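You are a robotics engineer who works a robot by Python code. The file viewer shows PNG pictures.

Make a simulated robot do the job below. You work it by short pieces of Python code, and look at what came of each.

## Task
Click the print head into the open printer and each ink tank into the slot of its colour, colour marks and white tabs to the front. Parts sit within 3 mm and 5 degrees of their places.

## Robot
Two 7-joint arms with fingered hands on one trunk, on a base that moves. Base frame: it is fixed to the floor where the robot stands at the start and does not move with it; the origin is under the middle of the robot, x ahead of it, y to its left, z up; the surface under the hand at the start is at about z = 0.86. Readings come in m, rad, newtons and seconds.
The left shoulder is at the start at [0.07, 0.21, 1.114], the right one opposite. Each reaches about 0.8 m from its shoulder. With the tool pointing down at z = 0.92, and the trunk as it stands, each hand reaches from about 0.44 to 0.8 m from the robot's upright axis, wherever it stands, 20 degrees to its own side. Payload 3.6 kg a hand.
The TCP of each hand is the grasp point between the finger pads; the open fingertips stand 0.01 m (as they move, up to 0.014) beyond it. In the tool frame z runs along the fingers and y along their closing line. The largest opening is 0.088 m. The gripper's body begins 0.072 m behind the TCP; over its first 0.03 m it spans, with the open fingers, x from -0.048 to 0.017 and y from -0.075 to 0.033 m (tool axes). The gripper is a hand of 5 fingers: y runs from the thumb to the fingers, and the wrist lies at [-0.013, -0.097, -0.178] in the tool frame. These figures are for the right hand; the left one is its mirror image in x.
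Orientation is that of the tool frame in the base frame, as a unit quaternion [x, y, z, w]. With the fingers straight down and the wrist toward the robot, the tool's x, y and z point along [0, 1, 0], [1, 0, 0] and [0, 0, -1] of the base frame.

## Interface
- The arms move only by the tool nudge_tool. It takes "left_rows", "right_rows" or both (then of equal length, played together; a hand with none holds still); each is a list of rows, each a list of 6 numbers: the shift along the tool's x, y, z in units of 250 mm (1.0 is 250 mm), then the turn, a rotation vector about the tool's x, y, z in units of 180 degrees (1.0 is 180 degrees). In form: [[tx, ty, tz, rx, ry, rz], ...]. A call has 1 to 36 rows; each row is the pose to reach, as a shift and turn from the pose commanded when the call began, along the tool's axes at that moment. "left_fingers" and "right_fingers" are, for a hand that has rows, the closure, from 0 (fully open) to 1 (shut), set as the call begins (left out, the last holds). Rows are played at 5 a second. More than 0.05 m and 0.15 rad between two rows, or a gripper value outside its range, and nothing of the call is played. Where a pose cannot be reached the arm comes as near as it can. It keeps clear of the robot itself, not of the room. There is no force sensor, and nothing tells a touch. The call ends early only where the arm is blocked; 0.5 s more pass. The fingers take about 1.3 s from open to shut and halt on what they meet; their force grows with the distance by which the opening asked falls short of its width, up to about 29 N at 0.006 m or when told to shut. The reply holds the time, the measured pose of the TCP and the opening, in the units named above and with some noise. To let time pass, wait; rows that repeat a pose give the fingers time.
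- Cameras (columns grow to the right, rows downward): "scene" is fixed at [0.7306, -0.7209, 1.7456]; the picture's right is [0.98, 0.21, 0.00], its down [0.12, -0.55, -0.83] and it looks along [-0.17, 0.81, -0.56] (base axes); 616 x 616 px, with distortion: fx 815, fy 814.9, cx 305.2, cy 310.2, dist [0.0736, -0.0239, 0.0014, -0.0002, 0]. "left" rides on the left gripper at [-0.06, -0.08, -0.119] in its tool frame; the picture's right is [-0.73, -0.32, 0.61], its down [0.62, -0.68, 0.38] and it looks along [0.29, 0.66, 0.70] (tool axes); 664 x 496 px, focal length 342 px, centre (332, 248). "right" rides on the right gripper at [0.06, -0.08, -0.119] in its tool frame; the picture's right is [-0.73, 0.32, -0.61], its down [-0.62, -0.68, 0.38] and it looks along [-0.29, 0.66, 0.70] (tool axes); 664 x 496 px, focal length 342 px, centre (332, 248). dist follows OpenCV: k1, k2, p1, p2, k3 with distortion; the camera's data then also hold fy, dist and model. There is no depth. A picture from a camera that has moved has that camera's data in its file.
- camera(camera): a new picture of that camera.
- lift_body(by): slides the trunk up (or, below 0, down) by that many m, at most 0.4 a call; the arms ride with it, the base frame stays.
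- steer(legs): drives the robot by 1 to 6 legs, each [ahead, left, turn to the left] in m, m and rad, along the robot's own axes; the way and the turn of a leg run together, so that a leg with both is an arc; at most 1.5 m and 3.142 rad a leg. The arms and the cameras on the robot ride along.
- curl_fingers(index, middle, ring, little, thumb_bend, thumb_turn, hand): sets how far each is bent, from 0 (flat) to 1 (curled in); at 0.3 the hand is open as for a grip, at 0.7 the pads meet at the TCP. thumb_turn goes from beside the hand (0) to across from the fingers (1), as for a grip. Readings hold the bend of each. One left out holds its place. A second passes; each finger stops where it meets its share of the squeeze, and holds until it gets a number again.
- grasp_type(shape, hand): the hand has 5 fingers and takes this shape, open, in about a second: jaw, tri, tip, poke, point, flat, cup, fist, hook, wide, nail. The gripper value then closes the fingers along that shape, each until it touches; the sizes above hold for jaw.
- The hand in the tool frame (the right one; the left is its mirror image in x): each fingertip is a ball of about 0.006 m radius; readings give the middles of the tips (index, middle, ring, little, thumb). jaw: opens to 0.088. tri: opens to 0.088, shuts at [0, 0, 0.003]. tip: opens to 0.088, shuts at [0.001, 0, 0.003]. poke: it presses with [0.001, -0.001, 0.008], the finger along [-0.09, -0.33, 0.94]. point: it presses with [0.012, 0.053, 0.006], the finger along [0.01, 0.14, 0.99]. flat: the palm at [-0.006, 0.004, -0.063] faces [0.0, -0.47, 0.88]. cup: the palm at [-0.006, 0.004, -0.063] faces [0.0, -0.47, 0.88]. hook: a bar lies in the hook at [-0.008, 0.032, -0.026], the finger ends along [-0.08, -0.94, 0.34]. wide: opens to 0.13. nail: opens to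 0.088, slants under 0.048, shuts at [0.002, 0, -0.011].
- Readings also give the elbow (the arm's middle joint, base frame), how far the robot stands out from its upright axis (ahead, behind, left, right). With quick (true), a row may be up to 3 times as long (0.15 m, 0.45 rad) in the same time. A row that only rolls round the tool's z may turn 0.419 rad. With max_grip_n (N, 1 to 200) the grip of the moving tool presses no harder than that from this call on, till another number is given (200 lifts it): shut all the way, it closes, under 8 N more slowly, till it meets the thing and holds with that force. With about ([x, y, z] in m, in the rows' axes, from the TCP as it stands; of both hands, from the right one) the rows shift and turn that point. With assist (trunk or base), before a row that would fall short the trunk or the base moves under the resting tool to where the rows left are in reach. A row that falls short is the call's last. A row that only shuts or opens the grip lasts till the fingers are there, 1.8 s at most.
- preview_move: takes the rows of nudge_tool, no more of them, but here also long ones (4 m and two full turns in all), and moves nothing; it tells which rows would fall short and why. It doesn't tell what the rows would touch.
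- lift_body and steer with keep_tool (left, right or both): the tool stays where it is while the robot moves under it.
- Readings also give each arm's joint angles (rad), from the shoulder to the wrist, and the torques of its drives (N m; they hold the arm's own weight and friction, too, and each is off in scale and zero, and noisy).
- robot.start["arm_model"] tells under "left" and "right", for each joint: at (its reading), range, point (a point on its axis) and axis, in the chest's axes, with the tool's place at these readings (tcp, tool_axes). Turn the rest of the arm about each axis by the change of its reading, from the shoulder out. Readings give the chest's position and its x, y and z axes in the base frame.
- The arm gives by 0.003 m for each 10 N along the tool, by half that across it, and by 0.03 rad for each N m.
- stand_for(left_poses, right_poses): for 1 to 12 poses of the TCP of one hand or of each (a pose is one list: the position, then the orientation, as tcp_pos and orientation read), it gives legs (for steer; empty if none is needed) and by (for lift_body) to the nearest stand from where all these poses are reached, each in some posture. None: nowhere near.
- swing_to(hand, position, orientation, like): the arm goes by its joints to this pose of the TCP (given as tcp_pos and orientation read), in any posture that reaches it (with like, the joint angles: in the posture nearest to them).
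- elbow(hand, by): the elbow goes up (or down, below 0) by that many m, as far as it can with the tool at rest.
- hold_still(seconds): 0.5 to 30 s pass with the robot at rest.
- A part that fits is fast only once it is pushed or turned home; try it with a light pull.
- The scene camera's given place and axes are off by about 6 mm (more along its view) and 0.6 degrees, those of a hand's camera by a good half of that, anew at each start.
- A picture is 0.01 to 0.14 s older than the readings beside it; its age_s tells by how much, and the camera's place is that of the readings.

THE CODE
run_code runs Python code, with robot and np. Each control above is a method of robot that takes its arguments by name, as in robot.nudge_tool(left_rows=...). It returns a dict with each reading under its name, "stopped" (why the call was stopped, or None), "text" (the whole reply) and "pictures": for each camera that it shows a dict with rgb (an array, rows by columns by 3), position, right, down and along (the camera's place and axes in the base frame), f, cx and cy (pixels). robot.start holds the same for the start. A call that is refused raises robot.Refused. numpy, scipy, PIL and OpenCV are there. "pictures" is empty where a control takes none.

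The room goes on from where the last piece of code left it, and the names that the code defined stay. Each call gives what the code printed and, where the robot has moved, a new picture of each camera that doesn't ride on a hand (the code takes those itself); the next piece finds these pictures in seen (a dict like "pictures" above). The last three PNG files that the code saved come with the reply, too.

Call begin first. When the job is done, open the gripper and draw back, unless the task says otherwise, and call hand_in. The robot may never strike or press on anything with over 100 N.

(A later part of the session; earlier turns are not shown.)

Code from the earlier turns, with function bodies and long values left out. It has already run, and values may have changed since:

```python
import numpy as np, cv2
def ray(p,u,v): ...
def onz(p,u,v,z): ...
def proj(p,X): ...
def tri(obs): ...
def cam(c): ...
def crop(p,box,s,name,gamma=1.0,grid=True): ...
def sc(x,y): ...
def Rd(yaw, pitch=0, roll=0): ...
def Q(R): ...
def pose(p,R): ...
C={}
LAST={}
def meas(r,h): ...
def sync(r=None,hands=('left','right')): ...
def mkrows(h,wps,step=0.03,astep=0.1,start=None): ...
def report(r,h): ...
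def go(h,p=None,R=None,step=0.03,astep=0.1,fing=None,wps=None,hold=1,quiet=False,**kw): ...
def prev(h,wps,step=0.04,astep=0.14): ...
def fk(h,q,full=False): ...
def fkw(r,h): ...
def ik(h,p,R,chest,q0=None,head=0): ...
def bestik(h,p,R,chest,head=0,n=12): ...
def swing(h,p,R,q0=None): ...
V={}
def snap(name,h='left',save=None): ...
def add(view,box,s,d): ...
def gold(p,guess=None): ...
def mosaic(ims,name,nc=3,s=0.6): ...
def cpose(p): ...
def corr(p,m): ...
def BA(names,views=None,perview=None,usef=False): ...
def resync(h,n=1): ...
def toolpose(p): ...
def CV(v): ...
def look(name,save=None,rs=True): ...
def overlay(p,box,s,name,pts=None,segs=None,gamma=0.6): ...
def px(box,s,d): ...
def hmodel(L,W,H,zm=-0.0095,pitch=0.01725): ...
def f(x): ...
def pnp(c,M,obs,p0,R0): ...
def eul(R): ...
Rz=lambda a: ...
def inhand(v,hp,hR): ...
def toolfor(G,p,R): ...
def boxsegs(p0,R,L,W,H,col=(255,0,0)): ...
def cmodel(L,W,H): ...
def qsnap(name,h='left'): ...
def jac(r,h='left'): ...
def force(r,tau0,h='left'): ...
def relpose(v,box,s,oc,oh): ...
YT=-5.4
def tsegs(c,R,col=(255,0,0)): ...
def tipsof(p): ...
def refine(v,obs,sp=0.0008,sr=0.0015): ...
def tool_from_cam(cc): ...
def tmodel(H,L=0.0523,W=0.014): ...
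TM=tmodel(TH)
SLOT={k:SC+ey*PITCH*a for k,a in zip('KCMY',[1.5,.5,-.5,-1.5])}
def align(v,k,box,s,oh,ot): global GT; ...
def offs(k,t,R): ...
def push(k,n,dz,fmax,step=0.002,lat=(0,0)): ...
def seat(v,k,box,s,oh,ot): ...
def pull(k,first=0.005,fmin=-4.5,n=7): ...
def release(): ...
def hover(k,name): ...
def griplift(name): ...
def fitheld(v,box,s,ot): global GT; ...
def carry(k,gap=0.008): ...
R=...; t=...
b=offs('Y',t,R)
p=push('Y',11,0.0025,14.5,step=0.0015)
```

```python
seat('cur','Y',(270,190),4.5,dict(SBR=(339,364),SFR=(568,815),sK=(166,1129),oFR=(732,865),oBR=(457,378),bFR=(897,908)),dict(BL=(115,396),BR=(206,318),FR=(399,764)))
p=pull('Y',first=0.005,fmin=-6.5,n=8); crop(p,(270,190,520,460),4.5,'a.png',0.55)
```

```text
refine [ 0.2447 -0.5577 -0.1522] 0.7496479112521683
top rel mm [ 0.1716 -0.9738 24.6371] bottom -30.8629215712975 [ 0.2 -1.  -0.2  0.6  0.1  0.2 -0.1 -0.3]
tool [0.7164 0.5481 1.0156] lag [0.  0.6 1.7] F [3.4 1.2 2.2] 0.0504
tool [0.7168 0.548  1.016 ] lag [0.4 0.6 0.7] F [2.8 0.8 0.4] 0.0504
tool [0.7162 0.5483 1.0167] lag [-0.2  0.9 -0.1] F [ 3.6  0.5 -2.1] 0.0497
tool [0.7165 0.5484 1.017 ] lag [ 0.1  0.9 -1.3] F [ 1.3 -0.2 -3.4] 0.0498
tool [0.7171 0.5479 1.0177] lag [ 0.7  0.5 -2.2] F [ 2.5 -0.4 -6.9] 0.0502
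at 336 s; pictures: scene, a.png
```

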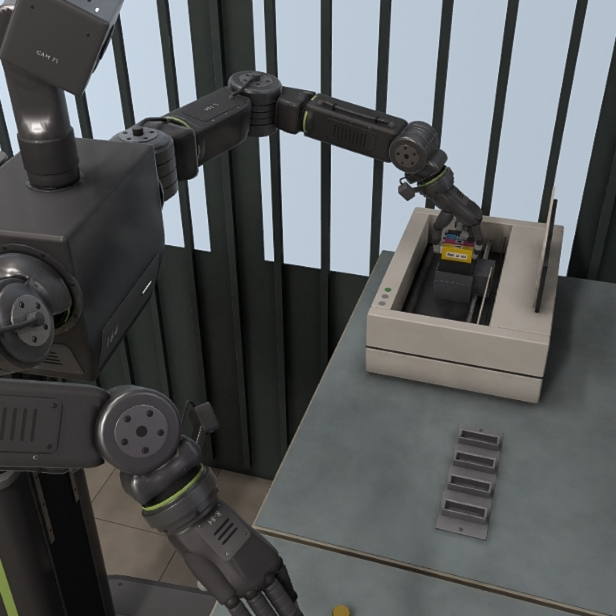

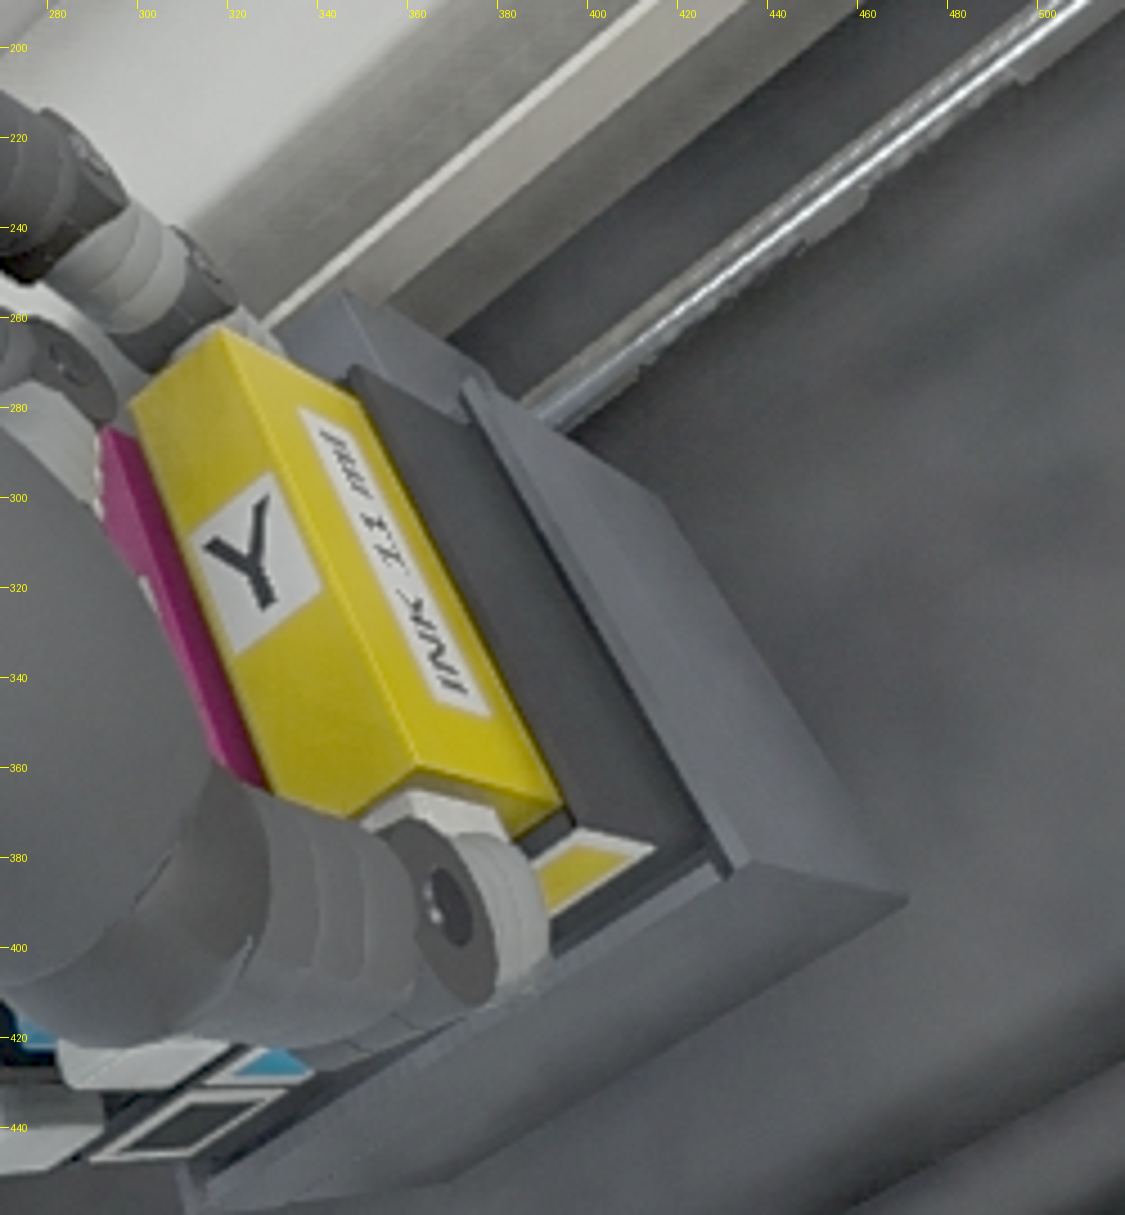

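```python
p=release()
r=go('left',[0.725,0.615,1.085],Rd(YT),fing=0.0); look('z1'); 
r=go('left',[0.66,0.59,1.075],Rd(-35,12)); look('z2')
crop(V['z1'],(350,200,600,440),4.5,'a.png',0.6); crop(V['z2'],(260,200,520,440),4.5,'b.png',0.6)
```

```text
[left t=337.0] tcp [0.7166 0.5469 1.0159] err mm [ 0.2 -0.5  0.5] deg [-0.08  0.23 -0.03] w 0.0496 stop None
[left t=339.1] tcp [0.7156 0.5483 1.0143] err mm [-0.8  0.9 -1.1] deg [-0.07  0.4  -0.03] w 0.0746 stop None
[[0.0004, 0.0434, 0.0033], [0.0088, -0.0028, -0.0403], [0.0209, -0.0065, -0.0468], [0.0313, -0.0074, -0.0522], [0.0002, -0.0445, 0.002]]
[left t=340.6] tcp [0.7166 0.5483 1.0554] err mm [0.2 0.9 0. ] deg [-0.07  0.4  -0.03] w 0.0746 stop None
after tool [0.7167 0.5486 1.0551] vs cmd mm [ 0.3  1.2 -0.3] [-0.12  0.39 -0.01]
[left t=342.2] tcp [0.7225 0.6132 1.0852] err mm [-2.5 -1.8  0.2] deg [ 0.16 -0.01 -0.03] w 0.0852 stop None
z1 tool [0.7234 0.6131 1.0861] vs cmd mm [-1.6 -1.9  1.1] [ 0.08 -0.03  0.01]
[left t=344.6] tcp [0.6602 0.5906 1.0728] err mm [ 0.2  0.6 -2.2] deg [ 0.26 -0.08  0.11] w 0.0852 stop None
z2 tool [0.6605 0.5909 1.0734] vs cmd mm [ 0.5  0.9 -1.6] [0.2  0.   0.22]
at 345 s; pictures: scene, a.png, b.png
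```

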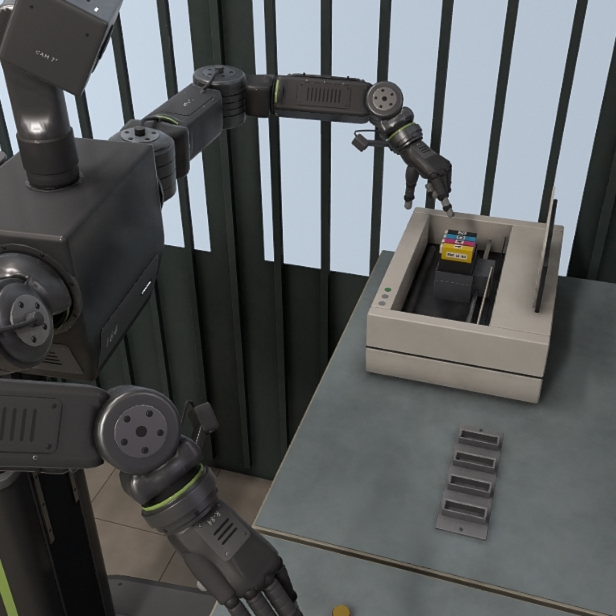

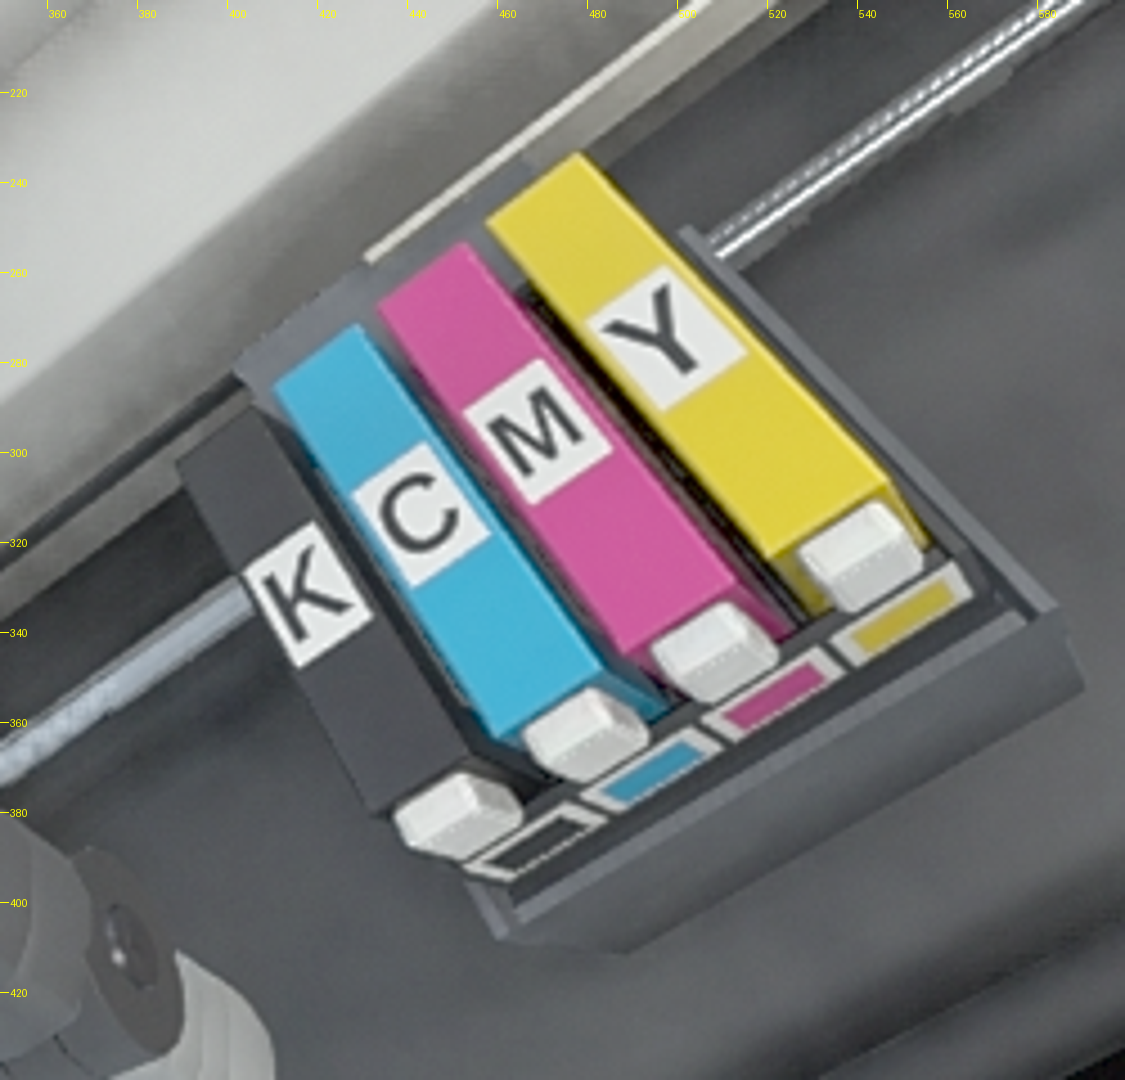

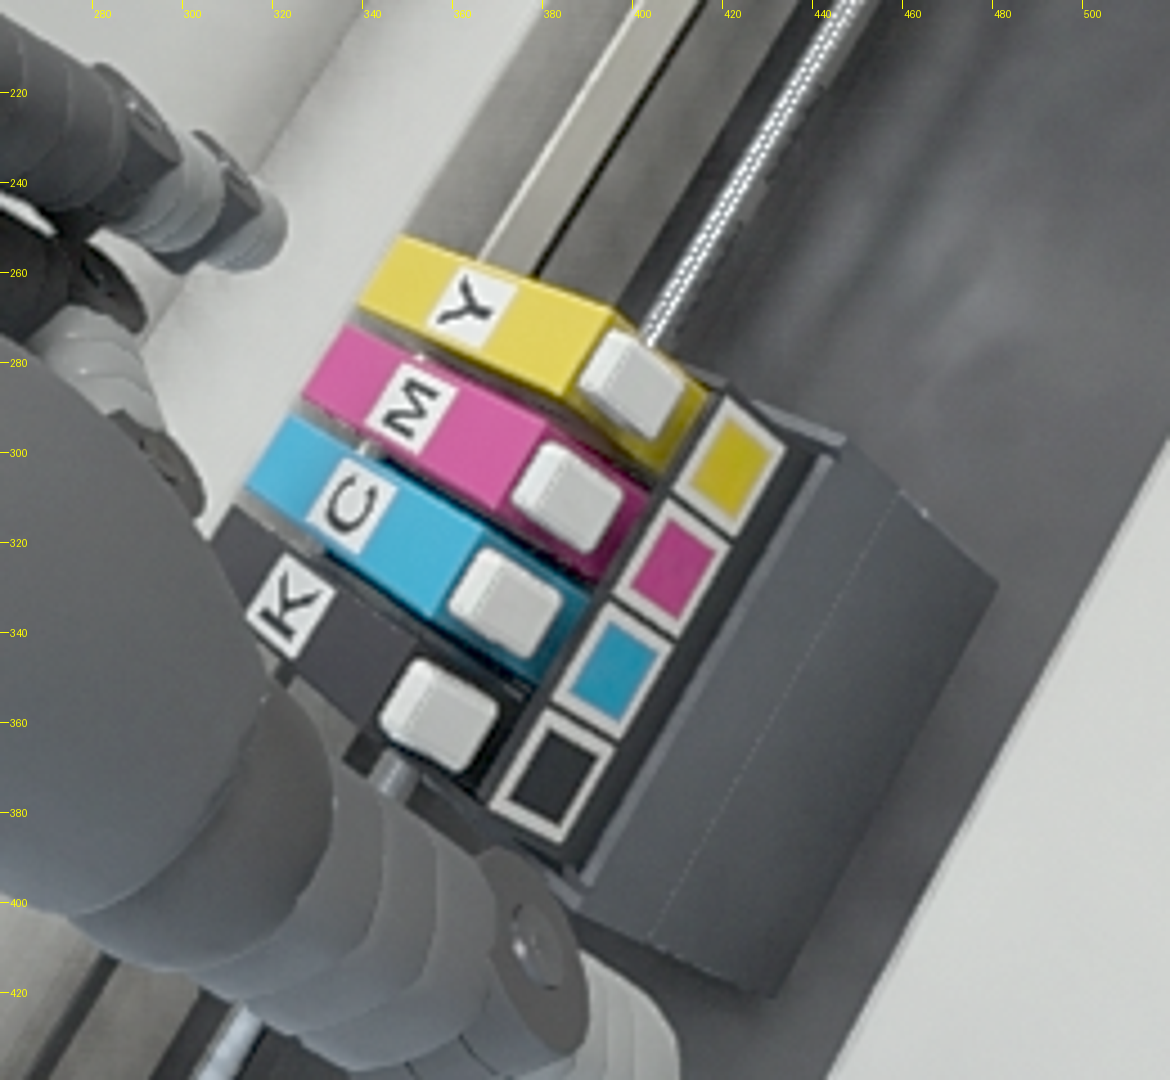

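```python
b1,b2=(350,200),(260,200)
c1=refine('z1',px(b1,4.5,dict(sY=(903,614),sM=(772,695),sC=(652,771),sK=(537,841),oFR=(1060,608),oFL=(499,941),bFR=(1086,688),oBR=(691,224))))
c2=refine('z2',px(b2,4.5,dict(sY=(729,465),sM=(673,569),sC=(613,671),sK=(553,776),oFR=(849,438),bFR=(999,585),bFL=(774,998))))
P1=px(b1,4.5,dict(YBL=(485,221),YBR=(578,151),YFL=(769,560),YFR=(889,482),MBL=(376,305),MBR=(467,241),MFL=(623,657),MFR=(736,583),CBL=(273,387),CBR=(358,323),CFL=(495,739),CFR=(602,669),KBR=(251,406),KFR=(472,753)))
P2=px(b2,4.5,dict(YBL=(358,303),YBR=(404,235),YFL=(560,399),YFR=(613,307),MBL=(301,392),MBR=(347,323),MFL=(493,511),MFR=(545,421),CBL=(244,485),CBR=(291,415),CFL=(429,618),CFR=(484,526),KBR=(234,505),KFR=(417,637)))
for k in 'KCMY':
    d=[Rz(YT).T@(tri([(c1,*P1[n]),(c2,*P2[n])])[0]-SLOT[k])-TM[n[1:]] for n in P1 if n[0]==k]
    print(k,'top centre rel slot mm',np.round(np.mean(d,0)*1e3,1),'spread',np.round(np.ptp(d,axis=0)*1e3,1))
W=[([0.63,0.54,1.14],Rd(-20,12)),([0.58,0.42,1.17],Rd(-10,15))]
prev('left',W); r=go('left',wps=W)
r=robot.grasp_type(shape='jaw',hand='left'); r=robot.hold_still(seconds=2); print(r['left_gripper_width'],r['right_gripper_width'])
crop(cam('scene'),(340,170,600,420),4,'a.png',0.8,grid=False)
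```

```text
refine [0.8175 1.3189 0.1652] 0.7943870336569034
refine [0.0772 0.0014 0.3066] 1.082022811200261
K top centre rel slot mm [-0.4 -0.1 25.1] spread [0.3 0.7 0.7]
C top centre rel slot mm [-0.1 -0.2 24.9] spread [0.7 0.3 1.6]
M top centre rel slot mm [-0.1 -0.1 25.1] spread [0.5 0.9 1.2]
Y top centre rel slot mm [ 0.6 -0.7 24.6] spread [1.3 0.4 2.4]
every row is in reach
left fingertips at the last pose, as now bent (base frame): [[0.626, 0.413, 1.18], [0.569, 0.431, 1.209], [0.567, 0.445, 1.214], [0.566, 0.454, 1.219], [0.533, 0.429, 1.157]]
[left t=347.2] tcp [0.5801 0.42   1.1714] err mm [0.1 0.  1.4] deg [-0.17 -0.16 -0.01] w 0.0852 stop None
0.0877 0.0877
at 350 s; pictures: scene, a.png
```

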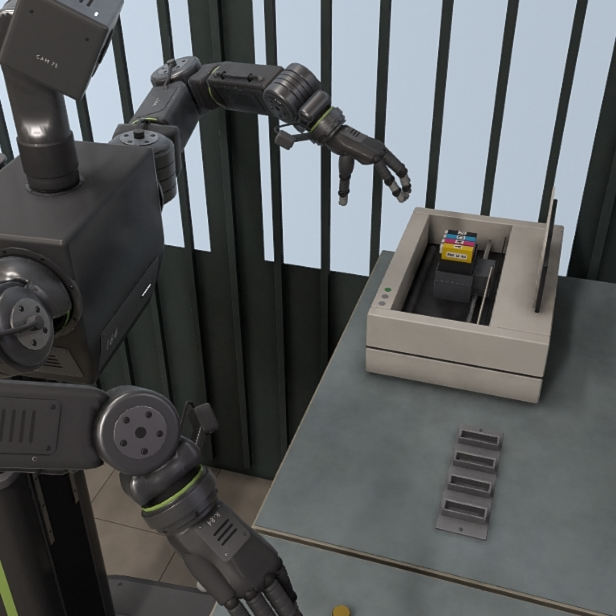

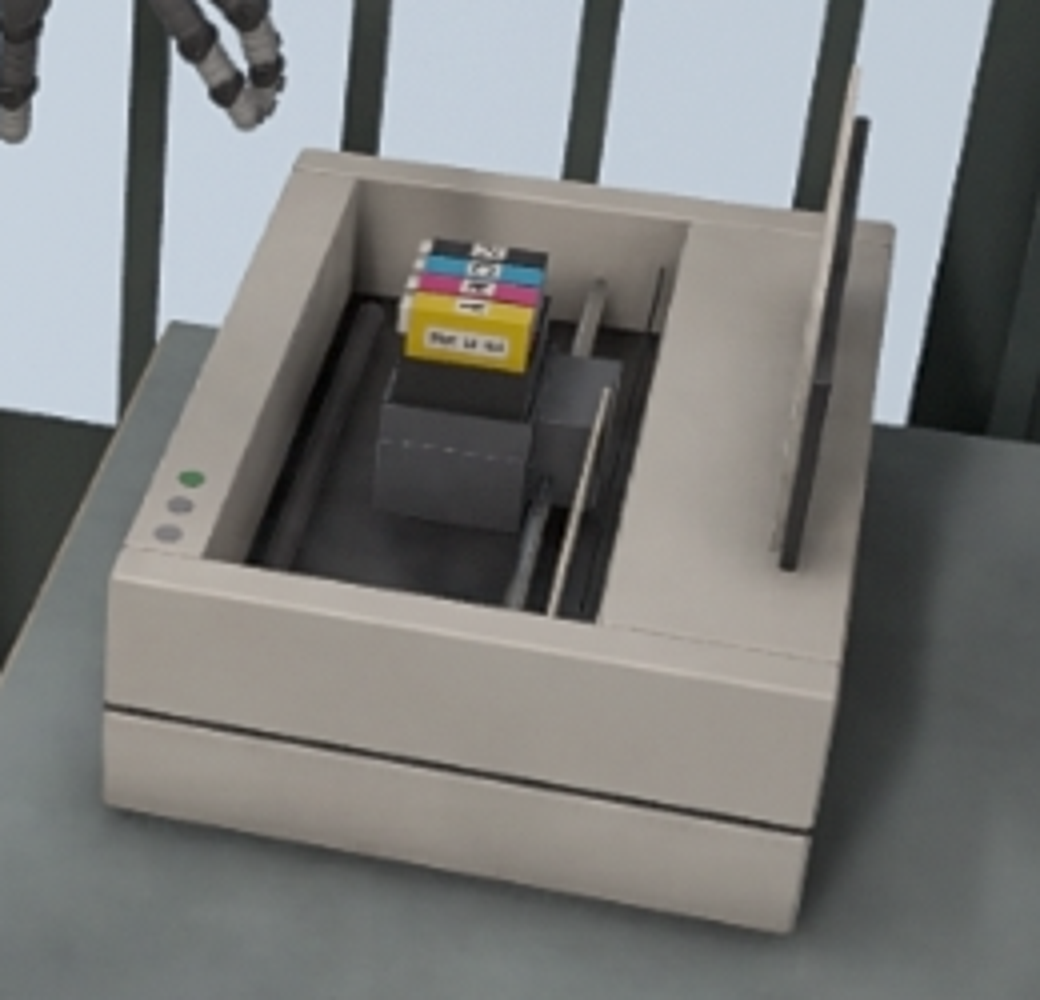

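Request:
hand_in()

```text
Handed in.
```

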